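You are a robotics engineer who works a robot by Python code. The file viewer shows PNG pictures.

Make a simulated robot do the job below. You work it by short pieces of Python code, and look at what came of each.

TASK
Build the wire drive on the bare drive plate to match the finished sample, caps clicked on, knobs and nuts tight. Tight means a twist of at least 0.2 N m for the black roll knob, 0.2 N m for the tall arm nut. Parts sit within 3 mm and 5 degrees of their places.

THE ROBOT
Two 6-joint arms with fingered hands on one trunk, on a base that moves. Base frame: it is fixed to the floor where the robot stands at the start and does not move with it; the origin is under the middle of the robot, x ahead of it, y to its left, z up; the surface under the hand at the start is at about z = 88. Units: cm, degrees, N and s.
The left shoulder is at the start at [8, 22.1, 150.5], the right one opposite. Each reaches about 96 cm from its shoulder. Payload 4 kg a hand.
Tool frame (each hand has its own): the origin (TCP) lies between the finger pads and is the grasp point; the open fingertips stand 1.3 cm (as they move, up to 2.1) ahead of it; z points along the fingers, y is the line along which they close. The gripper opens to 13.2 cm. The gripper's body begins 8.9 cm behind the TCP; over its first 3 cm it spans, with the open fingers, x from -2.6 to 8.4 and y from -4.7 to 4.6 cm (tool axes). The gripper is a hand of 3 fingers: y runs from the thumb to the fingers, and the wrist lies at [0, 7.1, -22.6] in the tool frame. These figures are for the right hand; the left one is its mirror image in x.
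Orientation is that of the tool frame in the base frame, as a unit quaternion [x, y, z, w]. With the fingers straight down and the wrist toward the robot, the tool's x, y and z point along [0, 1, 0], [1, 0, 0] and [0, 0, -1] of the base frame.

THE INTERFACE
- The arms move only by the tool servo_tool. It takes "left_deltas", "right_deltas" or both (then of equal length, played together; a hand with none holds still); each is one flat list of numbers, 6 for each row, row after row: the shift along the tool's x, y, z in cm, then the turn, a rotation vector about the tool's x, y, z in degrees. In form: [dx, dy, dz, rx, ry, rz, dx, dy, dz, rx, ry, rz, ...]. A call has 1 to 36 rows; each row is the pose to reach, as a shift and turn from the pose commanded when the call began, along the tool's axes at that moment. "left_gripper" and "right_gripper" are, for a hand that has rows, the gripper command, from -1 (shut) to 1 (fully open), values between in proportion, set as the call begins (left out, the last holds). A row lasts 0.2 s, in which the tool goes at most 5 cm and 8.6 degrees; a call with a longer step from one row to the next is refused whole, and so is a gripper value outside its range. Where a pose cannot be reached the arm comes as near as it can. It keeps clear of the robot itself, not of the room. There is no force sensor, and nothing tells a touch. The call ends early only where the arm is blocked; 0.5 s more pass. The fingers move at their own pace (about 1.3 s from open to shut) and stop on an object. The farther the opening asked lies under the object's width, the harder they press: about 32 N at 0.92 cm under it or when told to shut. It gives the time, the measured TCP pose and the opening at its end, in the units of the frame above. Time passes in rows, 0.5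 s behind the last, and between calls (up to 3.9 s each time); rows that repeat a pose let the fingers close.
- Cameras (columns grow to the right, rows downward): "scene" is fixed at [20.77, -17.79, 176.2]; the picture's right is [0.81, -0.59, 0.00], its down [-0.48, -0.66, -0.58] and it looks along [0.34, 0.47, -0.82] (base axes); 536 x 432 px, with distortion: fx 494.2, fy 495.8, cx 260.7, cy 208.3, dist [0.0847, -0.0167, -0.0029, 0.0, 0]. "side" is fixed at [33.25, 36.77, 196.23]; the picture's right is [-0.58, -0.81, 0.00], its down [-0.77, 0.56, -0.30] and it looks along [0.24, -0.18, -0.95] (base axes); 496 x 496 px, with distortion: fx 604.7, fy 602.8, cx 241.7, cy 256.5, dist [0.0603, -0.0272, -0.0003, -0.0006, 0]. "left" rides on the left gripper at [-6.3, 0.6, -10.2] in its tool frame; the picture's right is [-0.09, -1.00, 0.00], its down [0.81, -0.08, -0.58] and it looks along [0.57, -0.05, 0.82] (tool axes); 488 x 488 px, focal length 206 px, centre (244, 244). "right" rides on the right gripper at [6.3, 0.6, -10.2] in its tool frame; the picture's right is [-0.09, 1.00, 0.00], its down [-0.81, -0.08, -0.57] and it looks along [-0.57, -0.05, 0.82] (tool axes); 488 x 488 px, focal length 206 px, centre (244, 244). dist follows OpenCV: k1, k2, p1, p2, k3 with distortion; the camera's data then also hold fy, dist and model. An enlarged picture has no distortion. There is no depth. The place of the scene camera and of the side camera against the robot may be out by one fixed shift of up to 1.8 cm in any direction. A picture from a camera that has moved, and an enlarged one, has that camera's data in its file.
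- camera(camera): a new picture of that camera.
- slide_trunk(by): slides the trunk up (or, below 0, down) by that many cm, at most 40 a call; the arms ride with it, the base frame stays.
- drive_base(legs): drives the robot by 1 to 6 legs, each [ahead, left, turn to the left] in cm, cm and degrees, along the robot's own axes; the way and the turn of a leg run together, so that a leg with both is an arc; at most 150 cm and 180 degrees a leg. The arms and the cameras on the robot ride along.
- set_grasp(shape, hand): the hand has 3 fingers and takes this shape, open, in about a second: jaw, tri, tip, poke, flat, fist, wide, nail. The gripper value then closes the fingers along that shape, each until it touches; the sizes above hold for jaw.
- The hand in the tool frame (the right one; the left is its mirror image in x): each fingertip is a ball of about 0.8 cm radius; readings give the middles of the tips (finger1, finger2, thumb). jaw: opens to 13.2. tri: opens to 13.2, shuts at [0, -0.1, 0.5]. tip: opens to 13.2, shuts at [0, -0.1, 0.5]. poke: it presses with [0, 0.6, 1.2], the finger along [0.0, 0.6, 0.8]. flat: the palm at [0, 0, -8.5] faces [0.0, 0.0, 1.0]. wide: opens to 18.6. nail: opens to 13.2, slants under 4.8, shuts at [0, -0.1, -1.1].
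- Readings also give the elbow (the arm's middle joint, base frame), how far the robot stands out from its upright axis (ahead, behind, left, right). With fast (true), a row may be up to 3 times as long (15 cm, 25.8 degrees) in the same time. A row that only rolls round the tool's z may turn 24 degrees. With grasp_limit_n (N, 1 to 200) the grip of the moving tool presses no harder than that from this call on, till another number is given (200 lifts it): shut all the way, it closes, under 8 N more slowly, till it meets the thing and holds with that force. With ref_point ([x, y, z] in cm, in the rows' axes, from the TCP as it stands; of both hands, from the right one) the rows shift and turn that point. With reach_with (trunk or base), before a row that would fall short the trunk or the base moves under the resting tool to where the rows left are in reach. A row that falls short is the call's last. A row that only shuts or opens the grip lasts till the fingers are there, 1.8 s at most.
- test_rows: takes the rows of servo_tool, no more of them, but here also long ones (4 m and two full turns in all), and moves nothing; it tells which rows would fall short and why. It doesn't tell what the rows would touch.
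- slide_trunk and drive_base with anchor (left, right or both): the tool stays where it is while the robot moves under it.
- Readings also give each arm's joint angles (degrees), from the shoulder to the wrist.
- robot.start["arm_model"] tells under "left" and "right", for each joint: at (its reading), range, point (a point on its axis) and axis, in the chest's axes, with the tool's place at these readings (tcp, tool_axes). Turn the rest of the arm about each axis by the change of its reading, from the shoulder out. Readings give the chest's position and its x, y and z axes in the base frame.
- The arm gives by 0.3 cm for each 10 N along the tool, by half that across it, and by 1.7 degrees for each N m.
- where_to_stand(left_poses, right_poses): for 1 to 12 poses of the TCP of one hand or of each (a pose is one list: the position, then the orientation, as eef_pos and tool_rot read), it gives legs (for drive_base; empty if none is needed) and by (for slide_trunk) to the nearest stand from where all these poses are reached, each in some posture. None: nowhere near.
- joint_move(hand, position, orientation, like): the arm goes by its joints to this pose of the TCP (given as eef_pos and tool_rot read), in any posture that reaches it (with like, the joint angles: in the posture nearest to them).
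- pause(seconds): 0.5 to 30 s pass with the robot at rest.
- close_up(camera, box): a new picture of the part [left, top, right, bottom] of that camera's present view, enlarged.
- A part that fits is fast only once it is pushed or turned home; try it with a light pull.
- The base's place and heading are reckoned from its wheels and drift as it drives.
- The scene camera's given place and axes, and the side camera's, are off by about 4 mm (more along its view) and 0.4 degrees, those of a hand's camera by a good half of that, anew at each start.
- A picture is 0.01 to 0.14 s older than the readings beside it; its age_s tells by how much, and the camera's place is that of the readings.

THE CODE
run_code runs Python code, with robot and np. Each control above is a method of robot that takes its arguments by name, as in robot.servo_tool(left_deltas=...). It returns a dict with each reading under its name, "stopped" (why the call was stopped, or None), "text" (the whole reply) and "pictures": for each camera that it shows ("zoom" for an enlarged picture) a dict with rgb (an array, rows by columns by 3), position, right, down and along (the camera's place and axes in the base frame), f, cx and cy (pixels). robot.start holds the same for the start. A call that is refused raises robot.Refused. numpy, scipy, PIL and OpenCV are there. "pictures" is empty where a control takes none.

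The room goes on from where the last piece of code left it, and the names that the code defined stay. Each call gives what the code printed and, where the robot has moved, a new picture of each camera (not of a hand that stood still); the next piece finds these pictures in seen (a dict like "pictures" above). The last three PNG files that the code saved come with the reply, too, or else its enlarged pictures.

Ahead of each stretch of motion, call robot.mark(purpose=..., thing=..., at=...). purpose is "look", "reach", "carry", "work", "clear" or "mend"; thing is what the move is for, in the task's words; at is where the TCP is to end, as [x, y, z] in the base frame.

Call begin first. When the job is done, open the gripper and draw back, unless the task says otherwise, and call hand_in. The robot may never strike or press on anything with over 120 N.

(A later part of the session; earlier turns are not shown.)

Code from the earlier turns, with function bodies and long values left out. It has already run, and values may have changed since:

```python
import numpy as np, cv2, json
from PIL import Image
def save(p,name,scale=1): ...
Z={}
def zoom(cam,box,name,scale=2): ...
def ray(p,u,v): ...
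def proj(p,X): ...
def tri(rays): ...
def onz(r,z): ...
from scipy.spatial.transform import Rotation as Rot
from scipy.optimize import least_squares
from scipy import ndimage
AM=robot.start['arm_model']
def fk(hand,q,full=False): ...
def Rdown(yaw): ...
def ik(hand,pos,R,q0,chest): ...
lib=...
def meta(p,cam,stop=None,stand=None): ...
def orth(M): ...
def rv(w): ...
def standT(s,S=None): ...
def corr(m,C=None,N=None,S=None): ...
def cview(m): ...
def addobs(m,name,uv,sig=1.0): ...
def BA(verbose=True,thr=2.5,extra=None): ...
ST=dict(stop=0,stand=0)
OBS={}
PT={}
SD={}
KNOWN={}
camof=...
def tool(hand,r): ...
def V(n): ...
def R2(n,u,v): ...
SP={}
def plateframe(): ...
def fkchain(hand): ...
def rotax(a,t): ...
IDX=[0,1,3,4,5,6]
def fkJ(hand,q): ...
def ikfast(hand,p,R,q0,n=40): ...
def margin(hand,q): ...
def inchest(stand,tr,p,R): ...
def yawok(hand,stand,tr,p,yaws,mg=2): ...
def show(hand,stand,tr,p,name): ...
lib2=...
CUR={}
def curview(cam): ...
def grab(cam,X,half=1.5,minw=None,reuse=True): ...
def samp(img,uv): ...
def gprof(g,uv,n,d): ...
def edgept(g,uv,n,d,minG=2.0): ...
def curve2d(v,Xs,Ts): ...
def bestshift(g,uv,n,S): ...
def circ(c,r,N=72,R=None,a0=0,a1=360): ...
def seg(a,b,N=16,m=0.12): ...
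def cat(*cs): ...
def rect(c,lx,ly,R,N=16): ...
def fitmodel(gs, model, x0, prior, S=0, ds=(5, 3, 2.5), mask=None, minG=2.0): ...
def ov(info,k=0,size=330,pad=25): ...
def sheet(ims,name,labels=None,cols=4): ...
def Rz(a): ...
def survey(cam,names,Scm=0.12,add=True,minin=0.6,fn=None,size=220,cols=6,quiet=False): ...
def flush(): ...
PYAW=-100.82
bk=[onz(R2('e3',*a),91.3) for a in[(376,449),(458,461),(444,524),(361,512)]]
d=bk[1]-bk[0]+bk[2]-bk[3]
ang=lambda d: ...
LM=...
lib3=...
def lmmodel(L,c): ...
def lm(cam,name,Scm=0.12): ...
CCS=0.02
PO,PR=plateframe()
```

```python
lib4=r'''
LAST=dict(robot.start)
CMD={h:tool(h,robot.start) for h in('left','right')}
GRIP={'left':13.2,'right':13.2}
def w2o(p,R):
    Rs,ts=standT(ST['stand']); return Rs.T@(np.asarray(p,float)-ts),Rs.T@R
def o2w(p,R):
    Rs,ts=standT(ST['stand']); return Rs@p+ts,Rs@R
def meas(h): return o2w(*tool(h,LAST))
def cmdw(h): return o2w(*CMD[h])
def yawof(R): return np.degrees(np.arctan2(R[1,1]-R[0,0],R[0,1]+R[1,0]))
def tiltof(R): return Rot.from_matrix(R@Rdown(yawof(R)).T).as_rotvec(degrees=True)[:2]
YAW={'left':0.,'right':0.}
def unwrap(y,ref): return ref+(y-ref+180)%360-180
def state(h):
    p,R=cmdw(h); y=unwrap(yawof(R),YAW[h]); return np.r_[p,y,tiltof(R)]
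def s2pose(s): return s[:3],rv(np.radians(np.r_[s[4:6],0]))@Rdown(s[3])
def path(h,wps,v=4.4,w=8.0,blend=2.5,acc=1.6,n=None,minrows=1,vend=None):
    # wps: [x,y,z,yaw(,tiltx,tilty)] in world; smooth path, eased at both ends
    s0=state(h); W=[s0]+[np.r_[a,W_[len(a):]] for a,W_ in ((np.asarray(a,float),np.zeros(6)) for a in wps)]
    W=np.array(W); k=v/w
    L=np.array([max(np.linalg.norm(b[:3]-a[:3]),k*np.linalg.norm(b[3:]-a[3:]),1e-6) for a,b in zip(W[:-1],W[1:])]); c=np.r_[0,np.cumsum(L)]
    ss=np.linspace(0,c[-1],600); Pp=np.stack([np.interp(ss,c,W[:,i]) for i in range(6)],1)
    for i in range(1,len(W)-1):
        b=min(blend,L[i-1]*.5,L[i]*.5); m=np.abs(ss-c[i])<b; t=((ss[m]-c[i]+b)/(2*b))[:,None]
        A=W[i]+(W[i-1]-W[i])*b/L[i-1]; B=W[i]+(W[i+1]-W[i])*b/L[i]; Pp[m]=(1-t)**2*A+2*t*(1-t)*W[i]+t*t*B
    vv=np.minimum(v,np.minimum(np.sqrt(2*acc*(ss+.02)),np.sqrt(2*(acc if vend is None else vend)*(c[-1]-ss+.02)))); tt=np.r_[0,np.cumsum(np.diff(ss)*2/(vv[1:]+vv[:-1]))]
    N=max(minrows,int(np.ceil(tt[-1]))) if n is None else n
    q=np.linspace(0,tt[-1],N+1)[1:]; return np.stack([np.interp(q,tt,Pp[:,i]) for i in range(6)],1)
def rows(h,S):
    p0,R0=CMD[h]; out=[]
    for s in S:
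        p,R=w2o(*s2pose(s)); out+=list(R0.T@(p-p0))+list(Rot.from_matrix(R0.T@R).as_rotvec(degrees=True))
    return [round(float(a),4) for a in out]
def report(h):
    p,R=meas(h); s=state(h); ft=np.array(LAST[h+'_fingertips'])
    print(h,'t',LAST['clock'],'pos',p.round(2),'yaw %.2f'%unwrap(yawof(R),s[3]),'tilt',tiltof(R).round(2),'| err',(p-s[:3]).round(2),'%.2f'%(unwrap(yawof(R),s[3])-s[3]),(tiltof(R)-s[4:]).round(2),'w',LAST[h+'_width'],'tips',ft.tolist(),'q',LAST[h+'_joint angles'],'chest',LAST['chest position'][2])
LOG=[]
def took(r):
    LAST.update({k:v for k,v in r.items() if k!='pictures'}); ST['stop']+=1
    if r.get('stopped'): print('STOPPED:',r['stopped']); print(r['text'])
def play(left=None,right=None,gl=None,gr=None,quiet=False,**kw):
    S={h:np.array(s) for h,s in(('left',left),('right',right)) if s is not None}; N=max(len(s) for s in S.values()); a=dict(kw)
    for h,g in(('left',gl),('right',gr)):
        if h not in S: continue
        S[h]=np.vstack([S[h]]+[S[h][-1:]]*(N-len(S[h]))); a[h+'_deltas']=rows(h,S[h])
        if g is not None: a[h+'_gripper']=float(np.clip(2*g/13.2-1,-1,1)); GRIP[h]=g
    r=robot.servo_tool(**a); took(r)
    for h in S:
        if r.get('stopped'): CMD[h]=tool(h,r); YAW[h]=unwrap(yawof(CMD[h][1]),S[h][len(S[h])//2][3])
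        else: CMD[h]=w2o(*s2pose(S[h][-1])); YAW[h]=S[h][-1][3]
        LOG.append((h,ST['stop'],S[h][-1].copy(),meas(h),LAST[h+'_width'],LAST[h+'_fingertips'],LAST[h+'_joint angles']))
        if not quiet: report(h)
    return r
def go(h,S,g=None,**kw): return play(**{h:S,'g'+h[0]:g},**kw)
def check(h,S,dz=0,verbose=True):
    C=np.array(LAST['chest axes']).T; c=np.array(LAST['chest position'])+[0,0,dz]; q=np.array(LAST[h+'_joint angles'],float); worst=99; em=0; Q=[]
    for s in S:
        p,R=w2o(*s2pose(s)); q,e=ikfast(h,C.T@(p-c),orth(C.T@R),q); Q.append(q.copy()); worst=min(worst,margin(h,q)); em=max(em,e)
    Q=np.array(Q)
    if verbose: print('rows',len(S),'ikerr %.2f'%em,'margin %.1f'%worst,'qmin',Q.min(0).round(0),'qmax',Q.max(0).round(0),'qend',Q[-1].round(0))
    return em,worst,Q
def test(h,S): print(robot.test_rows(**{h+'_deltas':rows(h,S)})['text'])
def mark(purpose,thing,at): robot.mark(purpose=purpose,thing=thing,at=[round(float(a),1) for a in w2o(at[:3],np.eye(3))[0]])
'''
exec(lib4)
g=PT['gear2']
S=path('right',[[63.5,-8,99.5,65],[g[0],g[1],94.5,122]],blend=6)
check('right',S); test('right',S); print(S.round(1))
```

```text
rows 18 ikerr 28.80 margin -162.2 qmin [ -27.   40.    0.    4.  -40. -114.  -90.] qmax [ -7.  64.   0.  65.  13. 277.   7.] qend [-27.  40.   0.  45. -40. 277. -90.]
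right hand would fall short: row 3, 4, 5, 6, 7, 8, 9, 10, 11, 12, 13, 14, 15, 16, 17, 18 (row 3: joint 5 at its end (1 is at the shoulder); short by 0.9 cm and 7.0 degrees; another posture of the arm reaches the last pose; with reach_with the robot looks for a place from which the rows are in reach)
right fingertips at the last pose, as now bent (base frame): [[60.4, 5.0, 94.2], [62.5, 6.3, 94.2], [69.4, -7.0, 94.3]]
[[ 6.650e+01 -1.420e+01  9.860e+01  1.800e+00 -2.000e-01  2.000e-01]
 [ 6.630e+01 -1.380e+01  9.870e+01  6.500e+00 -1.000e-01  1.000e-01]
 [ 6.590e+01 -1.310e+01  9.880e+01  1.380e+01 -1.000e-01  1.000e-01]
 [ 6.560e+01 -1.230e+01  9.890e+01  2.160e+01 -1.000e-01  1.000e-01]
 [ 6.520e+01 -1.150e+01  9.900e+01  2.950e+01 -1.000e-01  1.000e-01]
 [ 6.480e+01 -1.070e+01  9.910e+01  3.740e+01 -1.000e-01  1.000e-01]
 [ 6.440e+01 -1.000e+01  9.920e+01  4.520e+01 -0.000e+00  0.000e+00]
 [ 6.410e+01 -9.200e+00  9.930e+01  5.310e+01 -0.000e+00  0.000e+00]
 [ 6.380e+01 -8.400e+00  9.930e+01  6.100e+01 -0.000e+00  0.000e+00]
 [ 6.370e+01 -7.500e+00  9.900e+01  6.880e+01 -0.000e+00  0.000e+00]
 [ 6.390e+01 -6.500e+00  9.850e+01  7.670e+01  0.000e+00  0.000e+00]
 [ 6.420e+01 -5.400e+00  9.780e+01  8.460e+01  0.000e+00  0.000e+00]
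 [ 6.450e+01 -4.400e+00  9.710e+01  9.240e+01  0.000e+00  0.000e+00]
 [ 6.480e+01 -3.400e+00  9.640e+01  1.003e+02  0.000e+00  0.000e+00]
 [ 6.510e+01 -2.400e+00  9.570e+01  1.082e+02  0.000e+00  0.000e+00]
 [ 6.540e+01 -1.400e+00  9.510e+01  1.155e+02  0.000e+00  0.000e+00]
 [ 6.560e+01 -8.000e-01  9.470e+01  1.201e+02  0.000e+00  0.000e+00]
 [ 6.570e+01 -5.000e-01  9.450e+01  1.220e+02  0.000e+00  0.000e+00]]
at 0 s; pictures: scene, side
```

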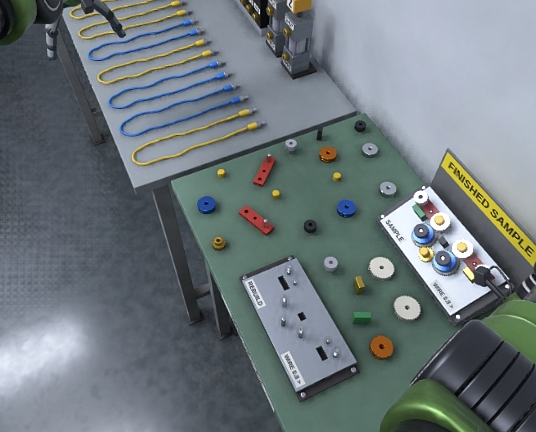

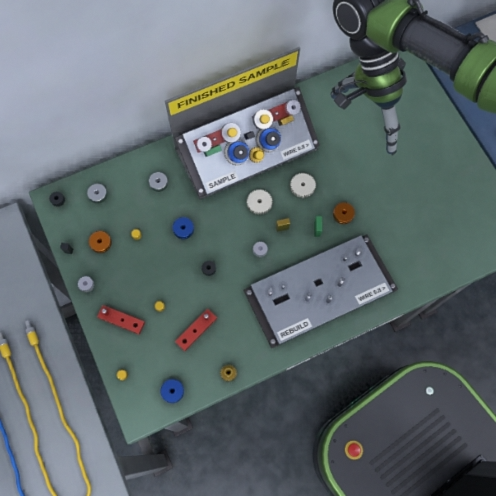

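```python
def ikfast(hand,p,R,q0,n=60):
    q=np.array(q0,float); best=(q.copy(),1e9); lam=0.5
    for it in range(n):
        pp,RR,J,_=fkJ(hand,q); e=np.r_[p-pp,30*Rot.from_matrix(R@RR.T).as_rotvec()]; ne=np.linalg.norm(e)
        if ne<best[1]: best=(q.copy(),ne,J,e); lam=max(lam/2,0.2)
        else: q=best[0].copy(); J,e=best[2:]; lam*=6
        if best[1]<0.01 or lam>1e5: break
        d=np.degrees(J.T@np.linalg.solve(J@J.T+lam*np.eye(6),e)); d*=min(1,10/np.abs(d).max()); q[IDX]+=d; q[3]=max(q[3],-3)
    return best[0],best[1]
S=path('right',[[66.0,-9,96.3,50],[g[0],g[1],94.5,122]],blend=6)
e,m,Q=check('right',S); test('right',S); print(Q.round(0))
```

```text
rows 18 ikerr 1.93 margin -13.0 qmin [ -27.   58.    0.   -3.  -45. -112.  -74.] qmax [ -7.  65.   0.  12.   4. -66.   5.] qend [-27.  63.   0.  -3. -45. -66. -74.]
right hand would fall short: row 4, 5, 6 (row 4: the arm is stretched; short by 1.0 cm and 8.0 degrees; another posture of the arm reaches the last pose; with reach_with the robot looks for a place from which the rows are in reach)
right fingertips at the last pose, as now bent (base frame): [[60.4, 5.0, 94.2], [62.5, 6.3, 94.2], [69.4, -7.0, 94.3]]
[[  -7.   60.    0.   12.    4. -112.    5.]
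 [  -8.   60.    0.   12.    1. -112.    2.]
 [  -9.   60.    0.   12.   -3. -111.   -4.]
 [ -11.   60.    0.   12.   -7. -111.  -11.]
 [ -13.   59.    0.   12.  -12. -109.  -17.]
 [ -14.   59.    0.   12.  -16. -108.  -23.]
 [ -16.   59.    0.   12.  -19. -106.  -29.]
 [ -17.   58.    0.   12.  -23. -103.  -35.]
 [ -18.   58.    0.   12.  -26. -101.  -40.]
 [ -20.   62.    0.    2.  -29.  -93.  -43.]
 [ -21.   65.    0.   -3.  -32.  -88.  -47.]
 [ -22.   64.    0.   -3.  -35.  -84.  -51.]
 [ -24.   64.    0.   -3.  -37.  -81.  -56.]
 [ -25.   64.    0.   -3.  -40.  -77.  -61.]
 [ -26.   63.    0.   -3.  -42.  -74.  -65.]
 [ -26.   63.    0.   -3.  -44.  -70.  -70.]
 [ -27.   63.    0.   -3.  -45.  -67.  -73.]
 [ -27.   63.    0.   -3.  -45.  -66.  -74.]]
at 0 s; pictures: scene, side
```

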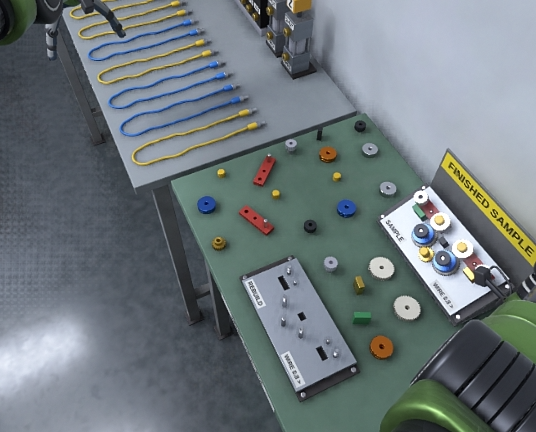

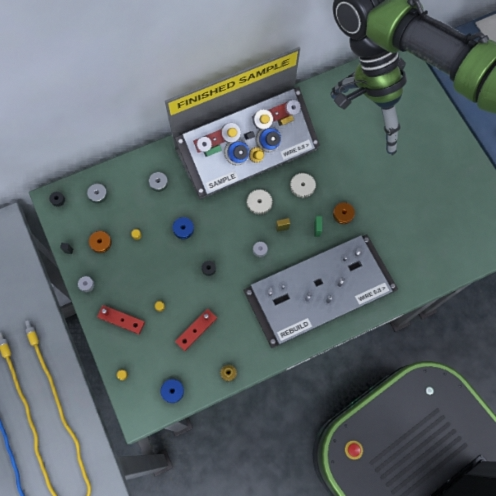

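```python
def ikfast(hand,p,R,q0,n=60):
    q=np.array(q0,float); q[3]=max(q[3],18); best=(q.copy(),1e9); lam=0.5
    for it in range(n):
        pp,RR,J,_=fkJ(hand,q); e=np.r_[p-pp,30*Rot.from_matrix(R@RR.T).as_rotvec()]; ne=np.linalg.norm(e)
        if ne<best[1]: best=(q.copy(),ne,J,e); lam=max(lam/2,0.05)
        else: q=best[0].copy(); J,e=best[2:]; lam*=6
        if best[1]<0.01 or lam>1e5: break
        d=np.degrees(J.T@np.linalg.solve(J@J.T+lam*np.eye(6),e)); d*=min(1,10/np.abs(d).max()); q[IDX]+=d; q[3]=max(q[3],13)
    return best[0],best[1]
def margin(hand,q):
    r=np.array(AM[hand]['range'])[IDX]; m=np.minimum(q[IDX]-r[:,0],r[:,1]-q[IDX]); m[2]=min(q[3]-22,147-q[3]); return m.min()
def testq(h,S):
    t=robot.test_rows(**{h+'_deltas':rows(h,S)})['text']; print(t.split('\n')[0][:400])
S=path('right',[[66.0,-12.5,98.3,18,1,-6],[65.5,-7,97,65,1.5,-5],[g[0],g[1],94.5,122]],blend=6)
e,m,Q=check('right',S); testq('right',S); print(Q.round(0))
for z in [89.9,90.2]: check('right',[[g[0],g[1],z,122,0,0]])
```

```text
rows 18 ikerr 0.03 margin -9.0 qmin [ -27.   40.    0.   13.  -40. -120.  -90.] qmax [ -7.  60.   0.  45.   4. -83.   5.] qend [-27.  40.   0.  45. -40. -83. -90.]
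right hand would fall short: row 2, 3, 4, 5, 6, 7, 8 (row 2: joint 5 at its end (1 is at the shoulder); short by 0.6 cm and 5.0 degrees; another posture of the arm reaches the last pose; with reach_with the robot looks for a place from which the rows are in reach)
[[  -7.   60.    0.   13.    4. -112.    5.]
 [  -8.   53.    0.   27.    1. -118.    2.]
 [  -9.   48.    0.   36.   -3. -120.   -4.]
 [ -11.   46.    0.   41.   -8. -120.  -11.]
 [ -13.   45.    0.   41.  -12. -119.  -18.]
 [ -14.   45.    0.   42.  -16. -118.  -25.]
 [ -16.   45.    0.   42.  -20. -116.  -32.]
 [ -17.   44.    0.   43.  -24. -114.  -39.]
 [ -19.   43.    0.   44.  -28. -111.  -45.]
 [ -20.   43.    0.   44.  -31. -108.  -51.]
 [ -22.   42.    0.   44.  -33. -105.  -57.]
 [ -23.   42.    0.   44.  -36. -102.  -63.]
 [ -24.   42.    0.   44.  -37.  -98.  -69.]
 [ -25.   41.    0.   44.  -39.  -94.  -74.]
 [ -26.   41.    0.   44.  -40.  -90.  -80.]
 [ -26.   40.    0.   45.  -40.  -86.  -86.]
 [ -27.   40.    0.   45.  -40.  -84.  -89.]
 [ -27.   40.    0.   45.  -40.  -83.  -90.]]
rows 1 ikerr 0.00 margin 5.5 qmin [-27.  45.   0.  28. -42. -73. -82.] qmax [-27.  45.   0.  28. -42. -73. -82.] qend [-27.  45.   0.  28. -42. -73. -82.]
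rows 1 ikerr 0.00 margin 7.3 qmin [-27.  44.   0.  29. -42. -74. -83.] qmax [-27.  44.   0.  29. -42. -74. -83.] qend [-27.  44.   0.  29. -42. -74. -83.]
at 0 s; pictures: scene, side
```

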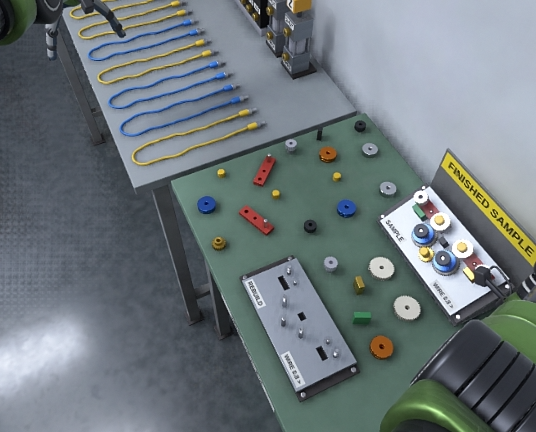

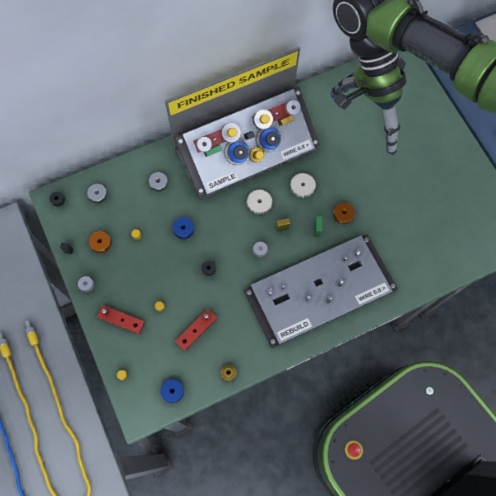

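```python
lib5=r'''
def chestT(dz=0): return orth(np.array(LAST['chest axes']).T),np.array(LAST['chest position'])+[0,0,dz]
def q2s(h,q,yref,dz=0):
    C,c=chestT(dz); p,R=fkJ(h,q)[:2]; p,R=o2w(C@p+c,C@R); return np.r_[p,unwrap(yawof(R),yref),tiltof(R)]
def s2q(h,s,q0=None,dz=0):
    s=np.r_[s,np.zeros(6-len(s))]; C,c=chestT(dz); p,R=w2o(*s2pose(s)); best=None
    for q in ([q0] if q0 is not None else [])+[[0,25,0,60,0,-90,a] for a in(0,90,-90,160,-160)]:
        q,e=ikfast(h,C.T@(p-c),C.T@R,q,120); q[6]=(q[6]+180)%360-180; q[4]=(q[4]+180)%360-180
        if e<0.1 and q[5]<0 and abs(q[4])<100: return q,e
        if best is None or e<best[1]: best=(q,e)
    return best
def timeit(Pp,v,w,acc,n=None,minrows=1,vend=None):
    k=v/w; d=np.diff(Pp,axis=0); ss=np.r_[0,np.cumsum(np.maximum(np.maximum(np.linalg.norm(d[:,:3],axis=1),k*np.linalg.norm(d[:,3:],axis=1)),1e-9))]
    vv=np.minimum(v,np.minimum(np.sqrt(2*acc*(ss+.02)),np.sqrt(2*(acc if vend is None else vend)*(ss[-1]-ss+.02)))); tt=np.r_[0,np.cumsum(np.diff(ss)*2/(vv[1:]+vv[:-1]))]
    N=max(minrows,int(np.ceil(tt[-1]))) if n is None else n
    q=np.linspace(0,tt[-1],N+1)[1:]; return np.stack([np.interp(q,tt,Pp[:,i]) for i in range(6)],1)
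def jpath(h,wps,v=4.4,w=8.0,blend=3,acc=1.6,n=None,jz=0.0,vend=None):
    # between way points the joints run evenly; height is kept on the straight line (jz=0)
    s=state(h); q=np.array(LAST[h+'_joint angles'],float); Pp=[s[None]]; k=v/w
    for a in wps:
        a=np.r_[a,np.zeros(6-len(a))]; q1,e=s2q(h,a,q); assert e<0.3,('unreachable',a,e,q1)
        T=np.linspace(0,1,80); F=[]; y=s[3]
        for t in T: f=q2s(h,q+(q1-q)*t,y); y=f[3]; F.append(f)
        F=np.array(F); a[3]=unwrap(a[3],F[-1,3]); F+=(1-T)[:,None]*(s-F[0])+T[:,None]*(a-F[-1])
        F[:,2]=jz*F[:,2]+(1-jz)*(s[2]+(a[2]-s[2])*T)
        Pp.append(F[1:]); s=a; q=q1
    Pp=np.vstack(Pp); d=np.diff(Pp,axis=0); ss=np.r_[0,np.cumsum(np.maximum(np.maximum(np.linalg.norm(d[:,:3],axis=1),k*np.linalg.norm(d[:,3:],axis=1)),1e-9))]
    u=np.linspace(0,ss[-1],500); Pp=np.stack([np.interp(u,ss,Pp[:,i]) for i in range(6)],1)
    m=min(200,int(blend/(u[1]))); 
    if m>1 and len(wps)>1:
        E=np.vstack([2*Pp[0]-Pp[m:0:-1],Pp,2*Pp[-1]-Pp[-2:-m-2:-1]]); ker=np.hanning(2*m+1); ker/=ker.sum()
        Pp=np.stack([np.convolve(E[:,i],ker,'valid') for i in range(6)],1)
    return timeit(Pp,v,w,acc,n,vend=vend)
'''
exec(lib5)
np.set_printoptions(suppress=True,linewidth=200)
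S=jpath('right',[[g[0],g[1],94.5,122]],jz=1)
e,m,Q=check('right',S); testq('right',S); print(np.c_[S.round(1),Q.round(0)])
```

```text
rows 19 ikerr 0.21 margin -9.0 qmin [ -27.   40.    0.   13.  -40. -112.  -90.] qmax [ -7.  60.   0.  45.   4. -83.   6.] qend [-27.  40.   0.  45. -40. -83. -90.]
every row is in reach
[[  66.8  -14.1   98.4    1.5    0.2   -0.5   -7.    60.     0.    13.     4.  -112.     6. ]
 [  67.2  -13.4   98.     5.6    1.2   -2.2   -8.    60.     0.    13.     2.  -110.     2. ]
 [  67.8  -12.2   97.5   12.1    2.8   -4.4   -9.    59.     0.    13.    -0.  -107.    -4. ]
 [  68.2  -10.9   97.    19.4    4.6   -6.2  -10.    58.     0.    14.    -3.  -105.   -10. ]
 [  68.6   -9.6   96.5   26.8    6.3   -7.6  -12.    56.     0.    20.    -6.  -105.   -16. ]
 [  68.8   -8.4   96.2   34.2    7.9   -8.4  -13.    54.     0.    23.    -9.  -104.   -22. ]
 [  68.9   -7.3   95.8   41.8    9.4   -8.7  -14.    52.     0.    25.   -12.  -102.   -28. ]
 [  68.8   -6.2   95.5   49.4   10.6   -8.6  -15.    51.     0.    27.   -14.  -100.   -34. ]
 [  68.7   -5.2   95.3   57.1   11.4   -8.1  -17.    50.     0.    29.   -17.   -99.   -40. ]
 [  68.5   -4.2   95.    64.7   11.9   -7.3  -18.    48.     0.    31.   -20.   -97.   -46. ]
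 [  68.2   -3.4   94.8   72.3   12.    -6.3  -19.    47.     0.    33.   -23.   -95.   -52. ]
 [  67.8   -2.7   94.7   79.9   11.5   -5.1  -20.    46.     0.    35.   -25.   -93.   -58. ]
 [  67.4   -2.1   94.5   87.5   10.6   -3.9  -21.    45.     0.    37.   -28.   -92.   -63. ]
 [  67.    -1.6   94.4   95.     9.3   -2.8  -23.    44.     0.    39.   -30.   -90.   -69. ]
 [  66.6   -1.2   94.3  102.4    7.4   -1.7  -24.    43.     0.    41.   -33.   -88.   -75. ]
 [  66.3   -0.9   94.3  109.7    5.    -0.8  -25.    42.     0.    42.   -36.   -86.   -81. ]
 [  65.9   -0.7   94.4  116.2    2.5   -0.3  -26.    40.     0.    44.   -38.   -84.   -86. ]
 [  65.7   -0.6   94.5  120.4    0.7   -0.1  -27.    40.     0.    45.   -40.   -83.   -89. ]
 [  65.7   -0.5   94.5  122.     0.     0.   -27.    40.     0.    45.   -40.   -83.   -90. ]]
at 0 s; pictures: scene, side
```

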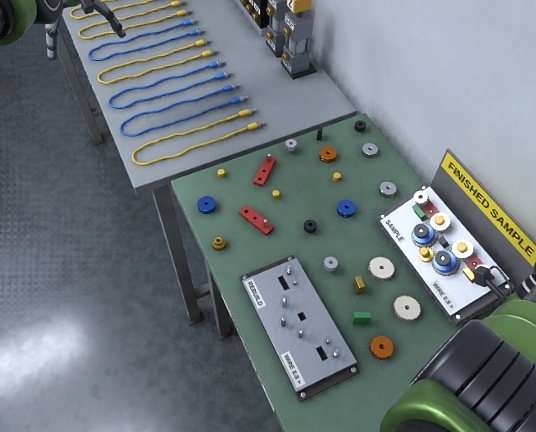

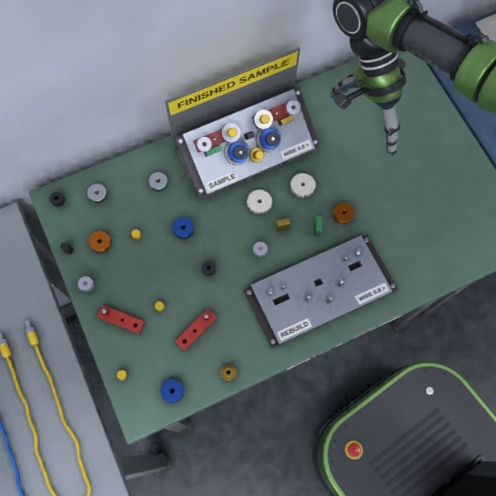

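```python
def intool(h,r,xt,pose=None):
    p,R=pose if pose is not None else meas(h); o,d=r; o=R.T@(o-p); d=R.T@d; return (o+d*(xt-o[0])/d[0]).round(2)
for n,u,v,x in [('mid',800,210,-2.3),('dist',880,313,-2.1),('tip',896,372,-1.2),('base',640,60,-2.3),('tmid',298,378,-1.2),('tdist',283,503,0),('ttip',286,577,0)]: print(n,intool('left',R2('h2',u,v),x))
camof['h3']='right'
for n,u,v,x in [('mid',838,483,2.3),('dist',790,400,2.1),('tmid',165,572,1.2)]: print(n,intool('right',R2('h3',u,v),x))
sg,e=tri([R2('e1',62,407),R2('e2',526,84)]); print('sign top left',sg,e,(sg-PO)@PR)
print((SP['FR']-PO)@PR,(SP['BR']-PO)@PR,(SP['BL']-PO)@PR)
```

```text
mid [-2.3   5.79 -5.09]
dist [-2.1   7.06 -1.79]
tip [-1.2   7.36  0.44]
base [-2.3   3.22 -9.71]
tmid [-1.2  -5.82 -4.82]
tdist [ 0.   -6.92 -1.31]
ttip [ 0.   -7.47  0.47]
mid [ 2.3   5.53 -5.09]
dist [ 2.1   6.81 -1.8 ]
tmid [ 1.2  -5.67 -4.88]
sign top left [ 86.86258915  15.14070586 105.37052637] [np.float64(0.15662690528265008), np.float64(0.15662690528266118)] [-12.95002381  38.03905217  15.79379311]
[11.45417312 25.46640409  1.22832643] [11.43484602 35.78288578  7.16582524] [-11.43885728  35.82598157   7.19601186]
at 0 s; pictures: none, as the robot has not moved
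```

```python
lib6=r'''
TZ=88.02
TIPZ=[(0,.5),(1.1,.75),(2.7,1.03),(5,1.26),(6.6,1.3),(8,1.27),(10.5,1.03),(13.2,.5)]
def tipz(w): a=np.array(TIPZ); return float(np.interp(w,a[:,0],a[:,1]))
def handsph(h,w):
    out=[]; B=np.array([3.3,-9.5]); J=np.array([[5.65,-5.1],[6.93,-1.8],[7.4,.5]])
    tip=np.array([w/2+.82,tipz(w)]); a0=np.arctan2(*(J[2]-B)); a1=np.arctan2(*(tip-B)); d=a0-a1; M=np.array([[np.cos(d),-np.sin(d)],[np.sin(d),np.cos(d)]])
    K=B+(J-B)@M.T*np.linalg.norm(tip-B)/np.linalg.norm(J[2]-B); K[2]=tip
    for x,sg,dr,dz in((1.2,1,0,0),(-1.2,1,0,0),(0,-1,.07,-.1)):
        ch=[(B,1.15),(K[0],1.15),(K[1],.9),(K[2],.8)]
        for (a,ra),(b,rb) in zip(ch[:-1],ch[1:]):
            for t in np.linspace(0,1,6)[1:]:
                p=a+(b-a)*t; out.append([x,sg*(p[0]+dr),p[1]+dz,ra+(rb-ra)*t+dr])
    m=1 if h=='right' else -1
    out+=[[0,y,-11,2.9] for y in(-1.9,0,1.9)]+[[0,1,-14,4.2],[0,4,-18.5,4.5],[0,7.1,-22.6,5.5],[m*6.7,.6,-10.8,1.9],[m*4.8,1,-13,1.2]]
    return np.array(out)
def sdcyl(P,c,r,z0,z1):
    a=np.hypot(P[:,0]-c[0],P[:,1]-c[1])-r; b=np.maximum(z0-P[:,2],P[:,2]-z1); return np.hypot(np.maximum(a,0),np.maximum(b,0))+np.minimum(np.maximum(a,b),0)
def sdbox(P,c,R,hs):
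    q=np.abs((P-c)@R)-hs; return np.linalg.norm(np.maximum(q,0),axis=1)+np.minimum(q.max(1),0)
def PW(u,v,w=0):
    return PT['slotK']+Rz(PYAW)@np.array([u,v-1.2,w])
def toP(X): return (np.asarray(X)-PT['slotK'])@Rz(PYAW)+[0,1.2,0]
SHAPE=dict(gear=[(2.5,0,1)],pinion=[(1.52,0,1),(.8,1,2)],blue=[(2,0,1.4)],orange=[(2,0,1.4)],roller=[(1.8,0,1.4)],cap=[(.85,0,1.45)],knob=[(.7,0,.6),(1.35,.6,2)],nut=[(.7,0,1.5),(1.35,1.5,3)])
GBOX=dict(green=(3.0,1.1),brass=(2.4,1.1),blk=(1.4,1.1))
def obstacles(skip=()):
    O={}; Rp=Rz(PYAW); Rs=Rp@Rot.from_euler('x',30,degrees=True).as_matrix(); so=PW(0,30.65,4.17)
    O['table']=lambda P:np.where((toP(P)[:,1]>-10.5)&(toP(P)[:,0]>-43),P[:,2]-TZ,np.where(toP(P)[:,1]>-14,np.maximum(P[:,2]-TZ,0)+.5,50))
    O['wall']=lambda P:42.0-toP(P)[:,1]
    O['sampleplate']=lambda P:sdbox(P,so-Rs[:,2]*3,Rs,np.array([13,6.3,3]))
    O['sampleparts']=lambda P:np.minimum(sdbox(P,so+Rs@[0,0,2.2],Rs,np.array([5.3,4.3,2.2])),sdbox(P,so+Rs@[0,2.6,2],Rs,np.array([10.4,2.1,2])))
    O['sign']=lambda P:sdbox(P,PW(0,38.3,7),Rp,np.array([13.2,.6,9]))
    O['plate']=lambda P:sdbox(P,PW(0,0,-.8),Rp,np.array([11.5,6,.8]))
    for n,r in dict(shaftL=.4,shaftR=.4,shaftP=.4,studL=.4,studR=.4,pinL=.3,pinR=.3).items(): O[n]=lambda P,c=PT[n],r=r:sdcyl(P,c,r,88,c[2])
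    for n,a in PARTS.items():
        if a is None: continue
        k=n.rstrip('0123456789'); c=a['c']
        if k in SHAPE: O[n]=lambda P,c=c,k=k:np.min([sdcyl(P,c,r,c[2]+z0,c[2]+z1) for r,z0,z1 in SHAPE[k]],0)
        elif k in GBOX: O[n]=lambda P,c=c,k=k,y=a['yaw']:sdbox(P,c+[0,0,1.65],Rz(y),np.array([GBOX[k][0]/2,.55,1.65]))
        else: O[n]=lambda P,c=c,y=a['yaw']:np.minimum(sdbox(P,c+Rz(y)@[2.8,0,.5],Rz(y),np.array([3.95,1.2,.5])),sdcyl(P,c+Rz(y)@[5.7,0,0],.4,c[2],c[2]+3.3))
    return {k:v for k,v in O.items() if k not in skip}
def clear(h,S,w,skip=(),w0=None,top=4,held=None,ret=False):
    S=np.atleast_2d(np.array(S,float)); S=np.c_[S,np.zeros((len(S),6-S.shape[1]))]; A=[];I=[]
    for i,s in enumerate(S):
        ww=w if w0 is None else w0+np.clip(w-w0,-2*i,2*i)
        H=handsph(h,ww)
        if held is not None: H=np.vstack([H,held])
        p,R=s2pose(s); A.append(np.c_[H[:,:3]@R.T+p,H[:,3]]); I+=[(i,j) for j in range(len(H))]
    A=np.vstack(A); out=[]
    for n,f in obstacles(skip).items():
        d=f(A[:,:3])-A[:,3]; j=d.argmin(); out.append((round(float(d[j]),2),n,I[j]))
    out.sort()
    if ret: return out
    print('clear',out[:top])
'''
exec(lib6)
PARTS={}
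for n in ['gear1','gear2','pinion','blue1','blue2','orange1','orange2','roller1','roller2','cap1','cap2','cap3','knob1','knob2','nut1','nut2']: PARTS[n]=dict(c=np.r_[PT[n][:2],TZ])
for n in GBOX: PARTS[n]=dict(c=np.r_[PT[n][:2],TZ],yaw=LM[n][3])
for n in ['arm1','arm2']: PARTS[n]=dict(c=np.r_[PT[n+'h2'][:2],TZ],yaw=ang(PT[n+'pin']-PT[n+'h2']))
print(PARTS['arm1'],PARTS['arm2'])
clear('right',S,6.0,w0=13.2)
S=jpath('right',[[65.5,-10,97,60,3,-3],[g[0],g[1],94.0,122]],jz=1)
e,m,Q=check('right',S); testq('right',S); clear('right',S,6.0,w0=13.2); print(np.c_[S.round(1),Q.round(0)])
clear('right',[[g[0],g[1],TZ+.85+tipz(6),122]],6.0,top=6)
```

```text
{'c': array([53.73710976, 35.37737704, 88.02      ]), 'yaw': np.float64(-79.54852454187517)} {'c': array([61.30098927, 40.89392905, 88.02      ]), 'yaw': np.float64(32.28181287722908)}
clear [(-0.89, 'sampleparts', (10, 27)), (1.93, 'sampleplate', (5, 29)), (3.37, 'gear2', (15, 44)), (3.73, 'table', (12, 44))]
rows 18 ikerr 0.20 margin -9.0 qmin [ -27.   40.    0.   13.  -40. -113.  -90.] qmax [ -7.  60.   0.  44.   4. -82.   5.] qend [-27.  40.   0.  44. -40. -82. -90.]
every row is in reach
clear [(2.36, 'sampleplate', (17, 44)), (2.49, 'sampleparts', (11, 27)), (3.17, 'gear2', (17, 44)), (3.64, 'green', (17, 14))]
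[[  66.7  -14.2   98.5    1.7    0.1   -0.4   -7.    60.     0.    13.     4.  -112.     5. ]
 [  66.9  -13.8   98.2    6.3    0.6   -1.6   -8.    60.     0.    13.     1.  -111.     1. ]
 [  67.2  -13.1   97.8   13.5    1.5   -3.2   -9.    57.     0.    18.    -2.  -112.    -5. ]
 [  67.3  -12.4   97.5   21.3    2.5   -4.3  -10.    54.     0.    24.    -6.  -113.   -12. ]
 [  67.3  -11.8   97.2   29.2    3.2   -4.9  -11.    51.     0.    29.   -11.  -113.   -19. ]
 [  67.   -11.2   97.    37.1    3.8   -5.   -12.    49.     0.    33.   -15.  -113.   -27. ]
 [  66.6  -10.6   96.9   45.     3.9   -4.7  -13.    47.     0.    37.   -19.  -112.   -34. ]
 [  66.1  -10.3   96.9   52.9    3.7   -3.9  -15.    45.     0.    41.   -23.  -112.   -42. ]
 [  65.6   -9.8   96.9   60.8    3.2   -3.1  -16.    43.     0.    44.   -27.  -111.   -49. ]
 [  65.7   -8.4   96.4   68.7    4.1   -3.   -17.    42.     0.    44.   -29.  -107.   -54. ]
 [  65.8   -7.    95.9   76.6    4.6   -2.7  -19.    42.     0.    44.   -31.  -103.   -60. ]
 [  65.9   -5.7   95.5   84.6    4.8   -2.2  -20.    42.     0.    44.   -32.  -100.   -65. ]
 [  65.9   -4.5   95.1   92.5    4.5   -1.6  -22.    41.     0.    44.   -34.   -96.   -70. ]
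 [  65.8   -3.4   94.8  100.4    3.9   -1.   -23.    41.     0.    44.   -36.   -92.   -76. ]
 [  65.8   -2.3   94.5  108.2    2.8   -0.5  -25.    41.     0.    44.   -37.   -88.   -81. ]
 [  65.7   -1.4   94.2  115.5    1.5   -0.1  -26.    40.     0.    44.   -39.   -85.   -86. ]
 [  65.7   -0.8   94.1  120.2    0.4   -0.   -27.    40.     0.    44.   -40.   -83.   -89. ]
 [  65.7   -0.5   94.   122.     0.    -0.   -27.    40.     0.    44.   -40.   -82.   -90. ]]
clear [(0.05, 'table', (0, 14)), (0.52, 'gear2', (0, 44)), (1.25, 'sampleplate', (0, 40)), (2.61, 'gear1', (0, 28)), (3.14, 'green', (0, 9)), (3.28, 'sampleparts', (0, 33))]
at 0 s; pictures: scene, side
```

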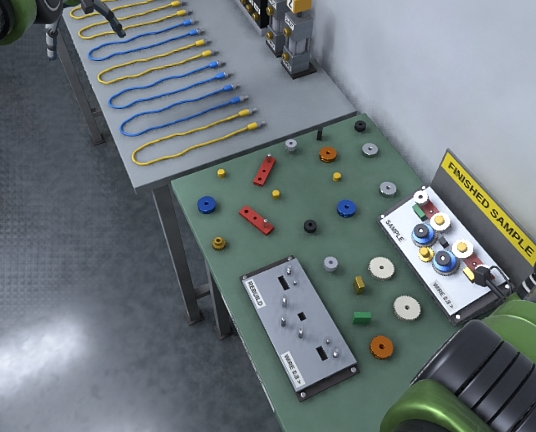

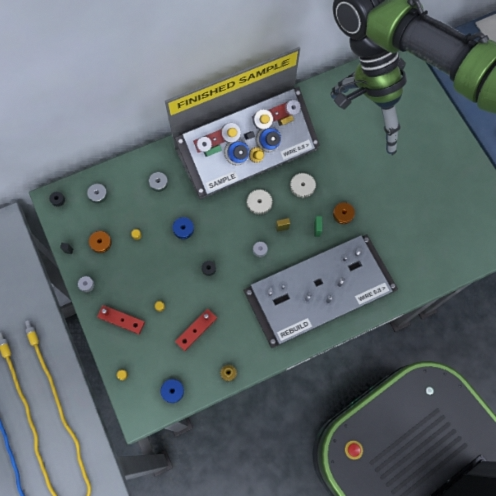

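```python
mark('reach','white gear',[g[0],g[1],90.1])
r=go('right',S,6.0); print(r['text'])
```

```text
right t 4.8 pos [65.4  -0.54 94.14] yaw 121.94 tilt [0. 0.] | err [-0.27  0.01  0.14] -0.06 [-0.  0.] w 5.96 tips [[1.2, 3.77, 0.46], [-1.23, 3.8, 0.56], [0.02, -3.99, 0.39]] q [-27.0, 37.6, 0.0, 48.3, -40.1, -83.5, -91.1] chest 150.47
clock: 4.8
left_eef_pos: [43.16, 78.33, 110.29]
left_tool_rot: [0.708, 0.706, -0.002, 0.0]
left_width: 13.19
left_shape: jaw
left_fingertips: [[-1.25, 7.41, 0.49], [1.14, 7.45, 0.5], [-0.09, -7.46, 0.34]]
left_joint angles: [53.2, 69.6, 0.0, 13.6, -32.5, -107.0, -56.2]
left_elbow: [29.96, 51.28, 141.09]
right_eef_pos: [65.4, -0.54, 94.14]
right_tool_rot: [-0.275, 0.961, 0.0, 0.0]
right_width: 5.96
right_shape: jaw
right_fingertips: [[1.2, 3.77, 0.46], [-1.23, 3.8, 0.56], [0.02, -3.99, 0.39]]
right_joint angles: [-27.0, 37.6, 0.0, 48.3, -40.1, -83.5, -91.1]
right_elbow: [31.35, -10.31, 123.02]
right joints allow a turn about the tool's z of: [30.0, -70.0]
trunk travel left (down, up): [-75.8, 8.2]
robot x, y, heading: [-0.16, 0.09, 0.0]
stands out: [70.2, 29.0, 83.8, 31.4]
chest position: [0.5, 0.45, 150.47]
chest axes: [[1.0, 0.0, -0.003], [0.0, 1.0, -0.0024], [0.003, 0.0024, 1.0]]
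at 5 s; pictures: scene, right, side
```

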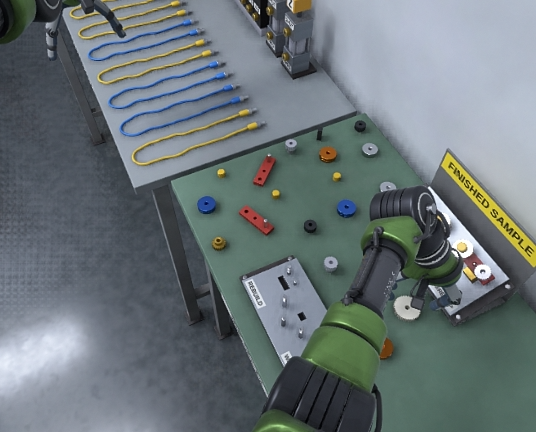

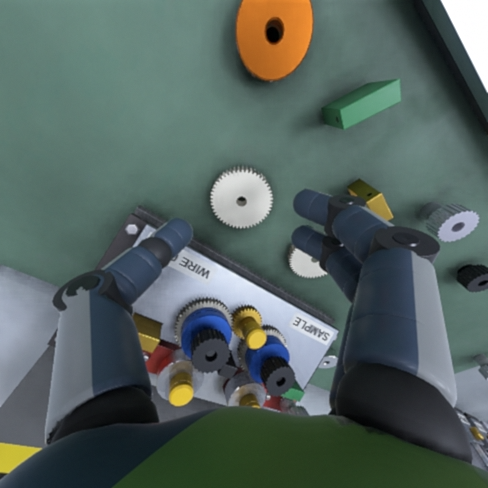

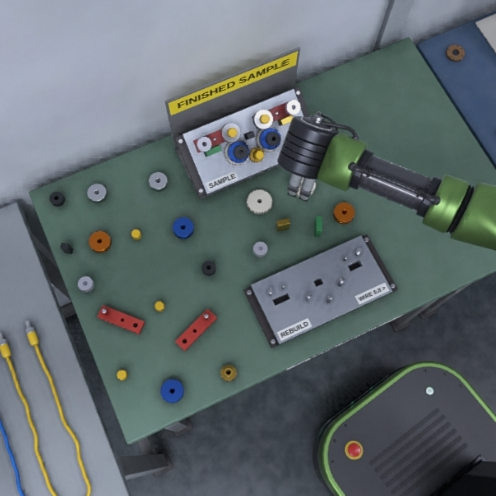

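```python
CCS=0.005
for n in ['shaftL','shaftR','studL','studR']: LM[n]=('cc',.295,.397,.102)
LM['shaftP']=('cc',.245,.397,.15); LM['pinL']=LM['pinR']=('cc',.155,.298,.148)
for n in ['roller1','roller2','blue1','blue2','orange1','orange2','pinion']: LM[n]=('cc',.512,.428,.095)
for n in ['cap1','cap2','cap3']: LM[n]=('cc',.72,.847,.125)
for n in ['arm1pin','arm2pin']: LM[n]=('cc',.295,.398,.105)
a=survey('right',['gear2','orange1','green','nut1','knob1'],Scm=.4,fn='a.png',size=300,cols=3)
zoom('right',[110,190,193,273],'f1'); camof['f1']='right'
p=robot.close_up(camera='right',box=[20,150,470,460])['pictures']['zoom']; Z['f2']=p; save(p,'f2.png',2); MF2=meta(p,'right'); MF1=meta(Z['f1'],'right')
```

```text
right gear2 [ 0.229 -0.249  0.432] inl 1.00 
right orange1 [ 0.172 -0.252  0.517  0.436  0.09 ] inl 0.99 
right green [  0.214  -0.233   3.006   1.057 -36.629] inl 1.00 
right nut1 [ 0.212 -0.137  0.436] inl 1.00
at 5 s; pictures: a.png, f1.png, f2.png
```

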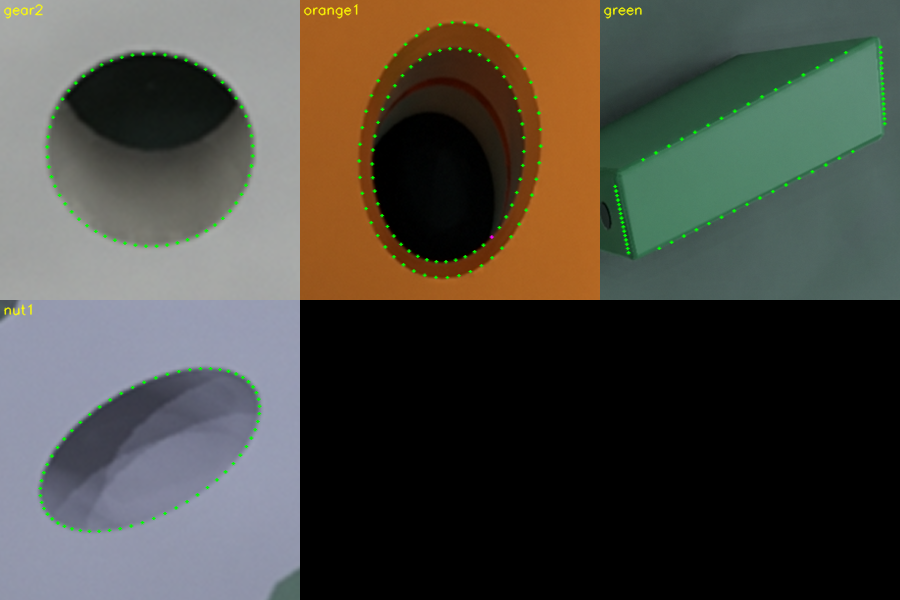

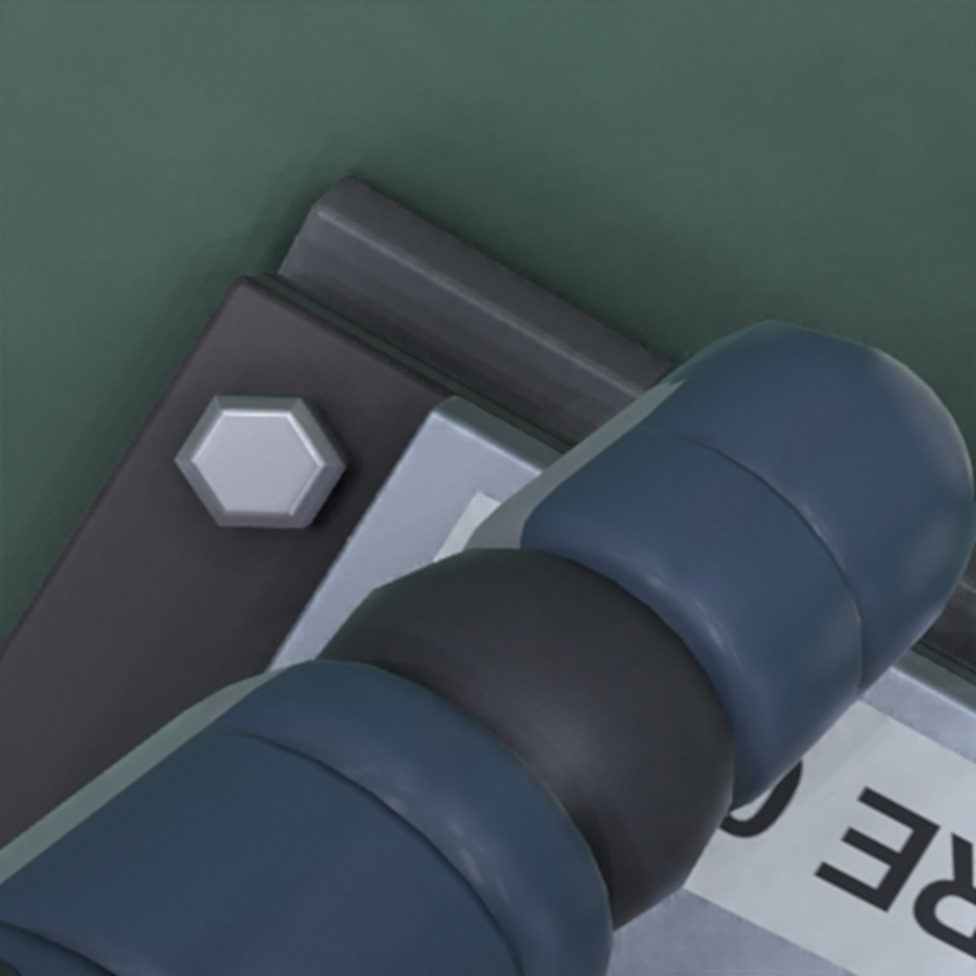

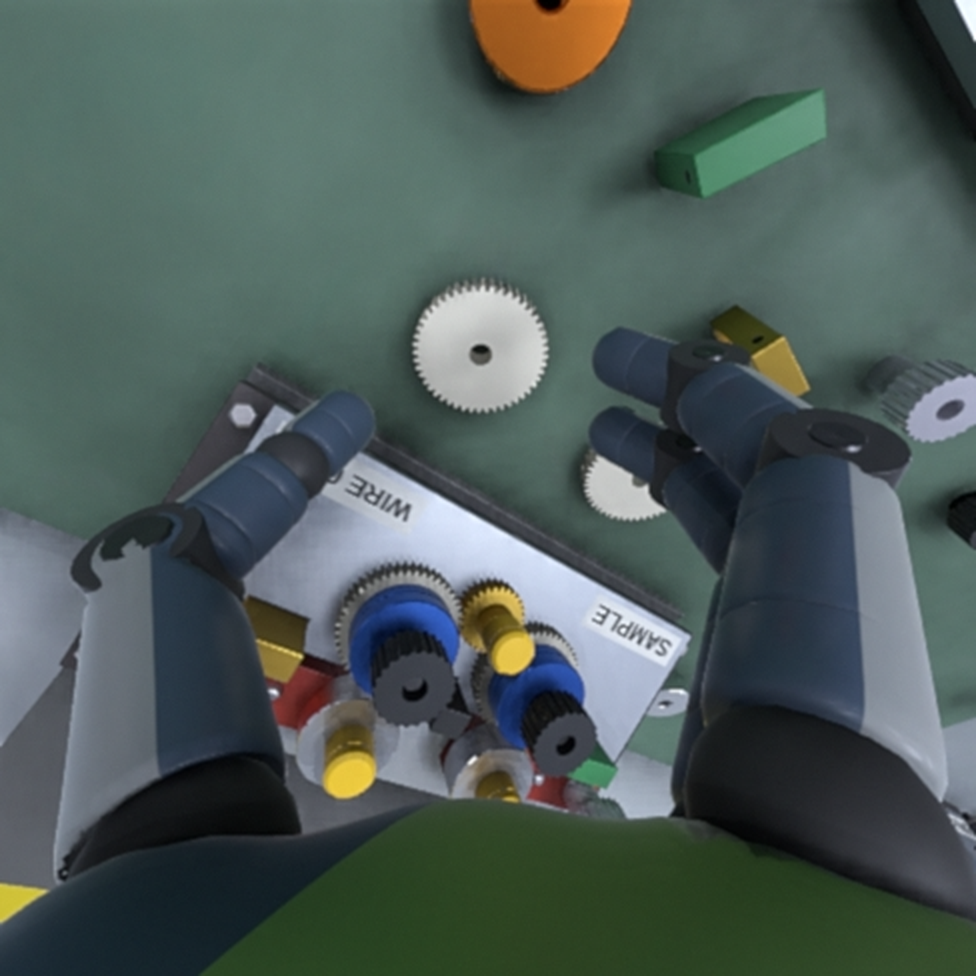

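```python
addobs(MF1,'sboltFR',(260/2,461/2),1.0)
BA()
for n,u,v,x in [('mid',837,436,2.3),('dist',709,355,2.1),('tmid',135,535,1.2),('tdist',290,467,0),('ttip',340,424,0),('tip',624,357,1.2)]: print(n,intool('right',ray(cview(MF2),u/2,v/2),x))
def fittips(h,cam=None,dirs=None):
    p,R=meas(h); out=[];ims=[]
    for i,t in enumerate(LAST[h+'_fingertips']):
        c=p+R@np.array(t); g=grab(cam or h,c,1.3); v=cview(g); n=(c-v['position'])/np.linalg.norm(c-v['position'])
        ax=R@np.array([0,-0.5*np.sign(t[1]),0.87]); e1=ax-n*(ax@n); e1/=np.linalg.norm(e1); B=np.stack([e1,np.cross(n,e1),n],1)
        x,info=fitmodel([g],lambda x:circ(c+B@[x[0],x[1],0],x[2],40,B,-85,85),[0,0,.8 if i<2 else .87],[1,1,.1],20)
        print(i,x.round(3),info['inl'],'tool shift',(R.T@B@[x[0],x[1],0]).round(2)); ims.append(ov(info)); out.append((g,c,proj(v,c+B@[x[0],x[1],0])[0]))
    sheet(ims,'a.png'); return out
ft=fittips('right')
for k in ['gear2','gear1','slotK','shaftR']: print(k,PT[k].round(2),SD[k].round(2))
```

```text
scene [-1.154 -0.697  0.298] [ 0.298 -0.201 -0.197] sd [0.18  0.127 0.134] [0.059 0.09  0.067]
side [-0.705  0.624 -0.847] [0.08  0.072 0.062] sd [0.208 0.251 0.185] [0.12  0.096 0.081]
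left [-0.11   0.059 -0.061] [ 0.001 -0.107 -0.103] sd [0.149 0.158 0.163] [0.193 0.174 0.181]
right [0.075 0.151 0.098] [ 0.055 -0.085 -0.224] sd [0.053 0.083 0.115] [0.158 0.126 0.102]
('left', 0) [0.003 0.001 0.003] [ 0.002 -0.018  0.003]
('right', 0) [-0.003 -0.007  0.021] [ 0.004  0.022 -0.001]
('right', 1) [-0.003  0.004 -0.021] [-0.004  0.003  0.017]
rms 3.41 n 110
  out right 1 gear2 [22.2 -4.1] [ 0.177 -0.032]
  out right 1 orange1 [21.1 -5.1] [ 0.172 -0.041]
  out right 1 green [25.6 -6.9] [ 0.204 -0.055]
  out right 1 nut1 [26.  -2.9] [ 0.208 -0.023]
  out right 1 sboltFR [12.6 -2.2] [ 0.166 -0.028]
mid [ 2.3   5.17 -4.85]
dist [ 2.1   4.75 -1.42]
tmid [ 1.2  -6.15 -4.8 ]
tdist [ 0.   -5.04 -1.44]
ttip [ 0.   -4.3   0.46]
tip [1.2  3.6  0.75]
0 [ 0.257 -0.073  0.782] 0.55 tool shift [ 0.02 -0.25  0.09]
1 [ 0.242 -0.046  0.827] 0.575 tool shift [ 0.06 -0.21  0.11]
2 [-0.143 -0.143  0.904] 0.75 tool shift [ 0.07 -0.19 -0.03]
gear2 [65.73 -0.57 89.02] [0.04 0.03 0.17]
gear1 [67.82  8.37 89.03] [0.05 0.05 0.17]
slotK [48.3   9.34 89.61] [0.04 0.06 0.17]
shaftR [45.69  6.48 93.61] [0.05 0.06 0.16]
at 5 s; pictures: a.png
```

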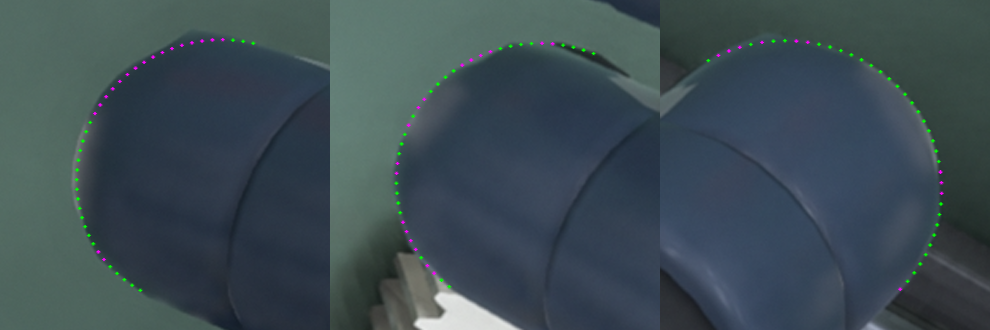

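```python
lib=lib.replace("e=e/sg[:,None]; nn=np.linalg.norm(e,axis=1,keepdims=True); e=e/(1+(nn/2.5)**2)**0.25","e=e/sg[:,None]*WT[0]")
lib=lib.replace("    def res(x,raw=False):","    WT=[1.0]\n    def res(x,raw=False):")
lib=lib.replace("        r0=res(x); J=","        if it>1: nn=np.linalg.norm(res(x,True)[0],axis=1,keepdims=True); WT[0]=1/(1+(nn/2.5)**2)**0.5\n        r0=res(x); J=")
lib=lib.replace("if np.abs(a*dx).max()<3e-4: break","if it>2 and np.abs(a*dx).max()<5e-4: break")
exec(lib)
for i,(gg,c,uv) in enumerate(ft):
    KNOWN['tipR%d'%i]=(c,0.09); addobs(gg,'tipR%d'%i,uv,2)
BA()
for k in ['gear2','gear1','slotK','shaftR']: print(k,PT[k].round(2),SD[k].round(2))
for n,u,v,x in [('mid',837,436,2.3),('dist',709,355,2.1),('tmid',135,535,1.2),('tdist',290,467,0),('ttip',340,424,0),('tip',624,357,1.2)]: print(n,intool('right',ray(cview(MF2),u/2,v/2),x))
```

```text
scene [-1.1   -0.738  0.244] [ 0.294 -0.213 -0.246] sd [0.169 0.118 0.132] [0.058 0.086 0.062]
side [-0.683  0.634 -0.895] [0.112 0.047 0.016] sd [0.199 0.238 0.181] [0.114 0.094 0.076]
left [-0.118  0.067 -0.067] [-0.    -0.113 -0.116] sd [0.149 0.158 0.163] [0.193 0.174 0.181]
right [0.188 0.188 0.061] [ 0.045 -0.074 -0.282] sd [0.044 0.057 0.077] [0.141 0.11  0.087]
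('left', 0) [0.004 0.001 0.003] [ 0.002 -0.019  0.004]
('right', 0) [-0.017  0.001  0.023] [ 0.019  0.052 -0.001]
('right', 1) [-0.006  0.022 -0.021] [0.027 0.004 0.024]
rms 0.28 n 113
gear2 [65.81 -0.58 89.06] [0.03 0.03 0.11]
gear1 [67.89  8.37 89.07] [0.04 0.04 0.11]
slotK [48.35  9.32 89.64] [0.04 0.06 0.11]
shaftR [45.75  6.46 93.64] [0.04 0.06 0.11]
mid [ 2.3   5.27 -4.94]
dist [ 2.1   4.86 -1.53]
tmid [ 1.2  -5.96 -4.89]
tdist [ 0.   -4.88 -1.55]
ttip [ 0.   -4.13  0.34]
tip [1.2  3.72 0.64]
at 5 s; pictures: none, as the robot has not moved
```

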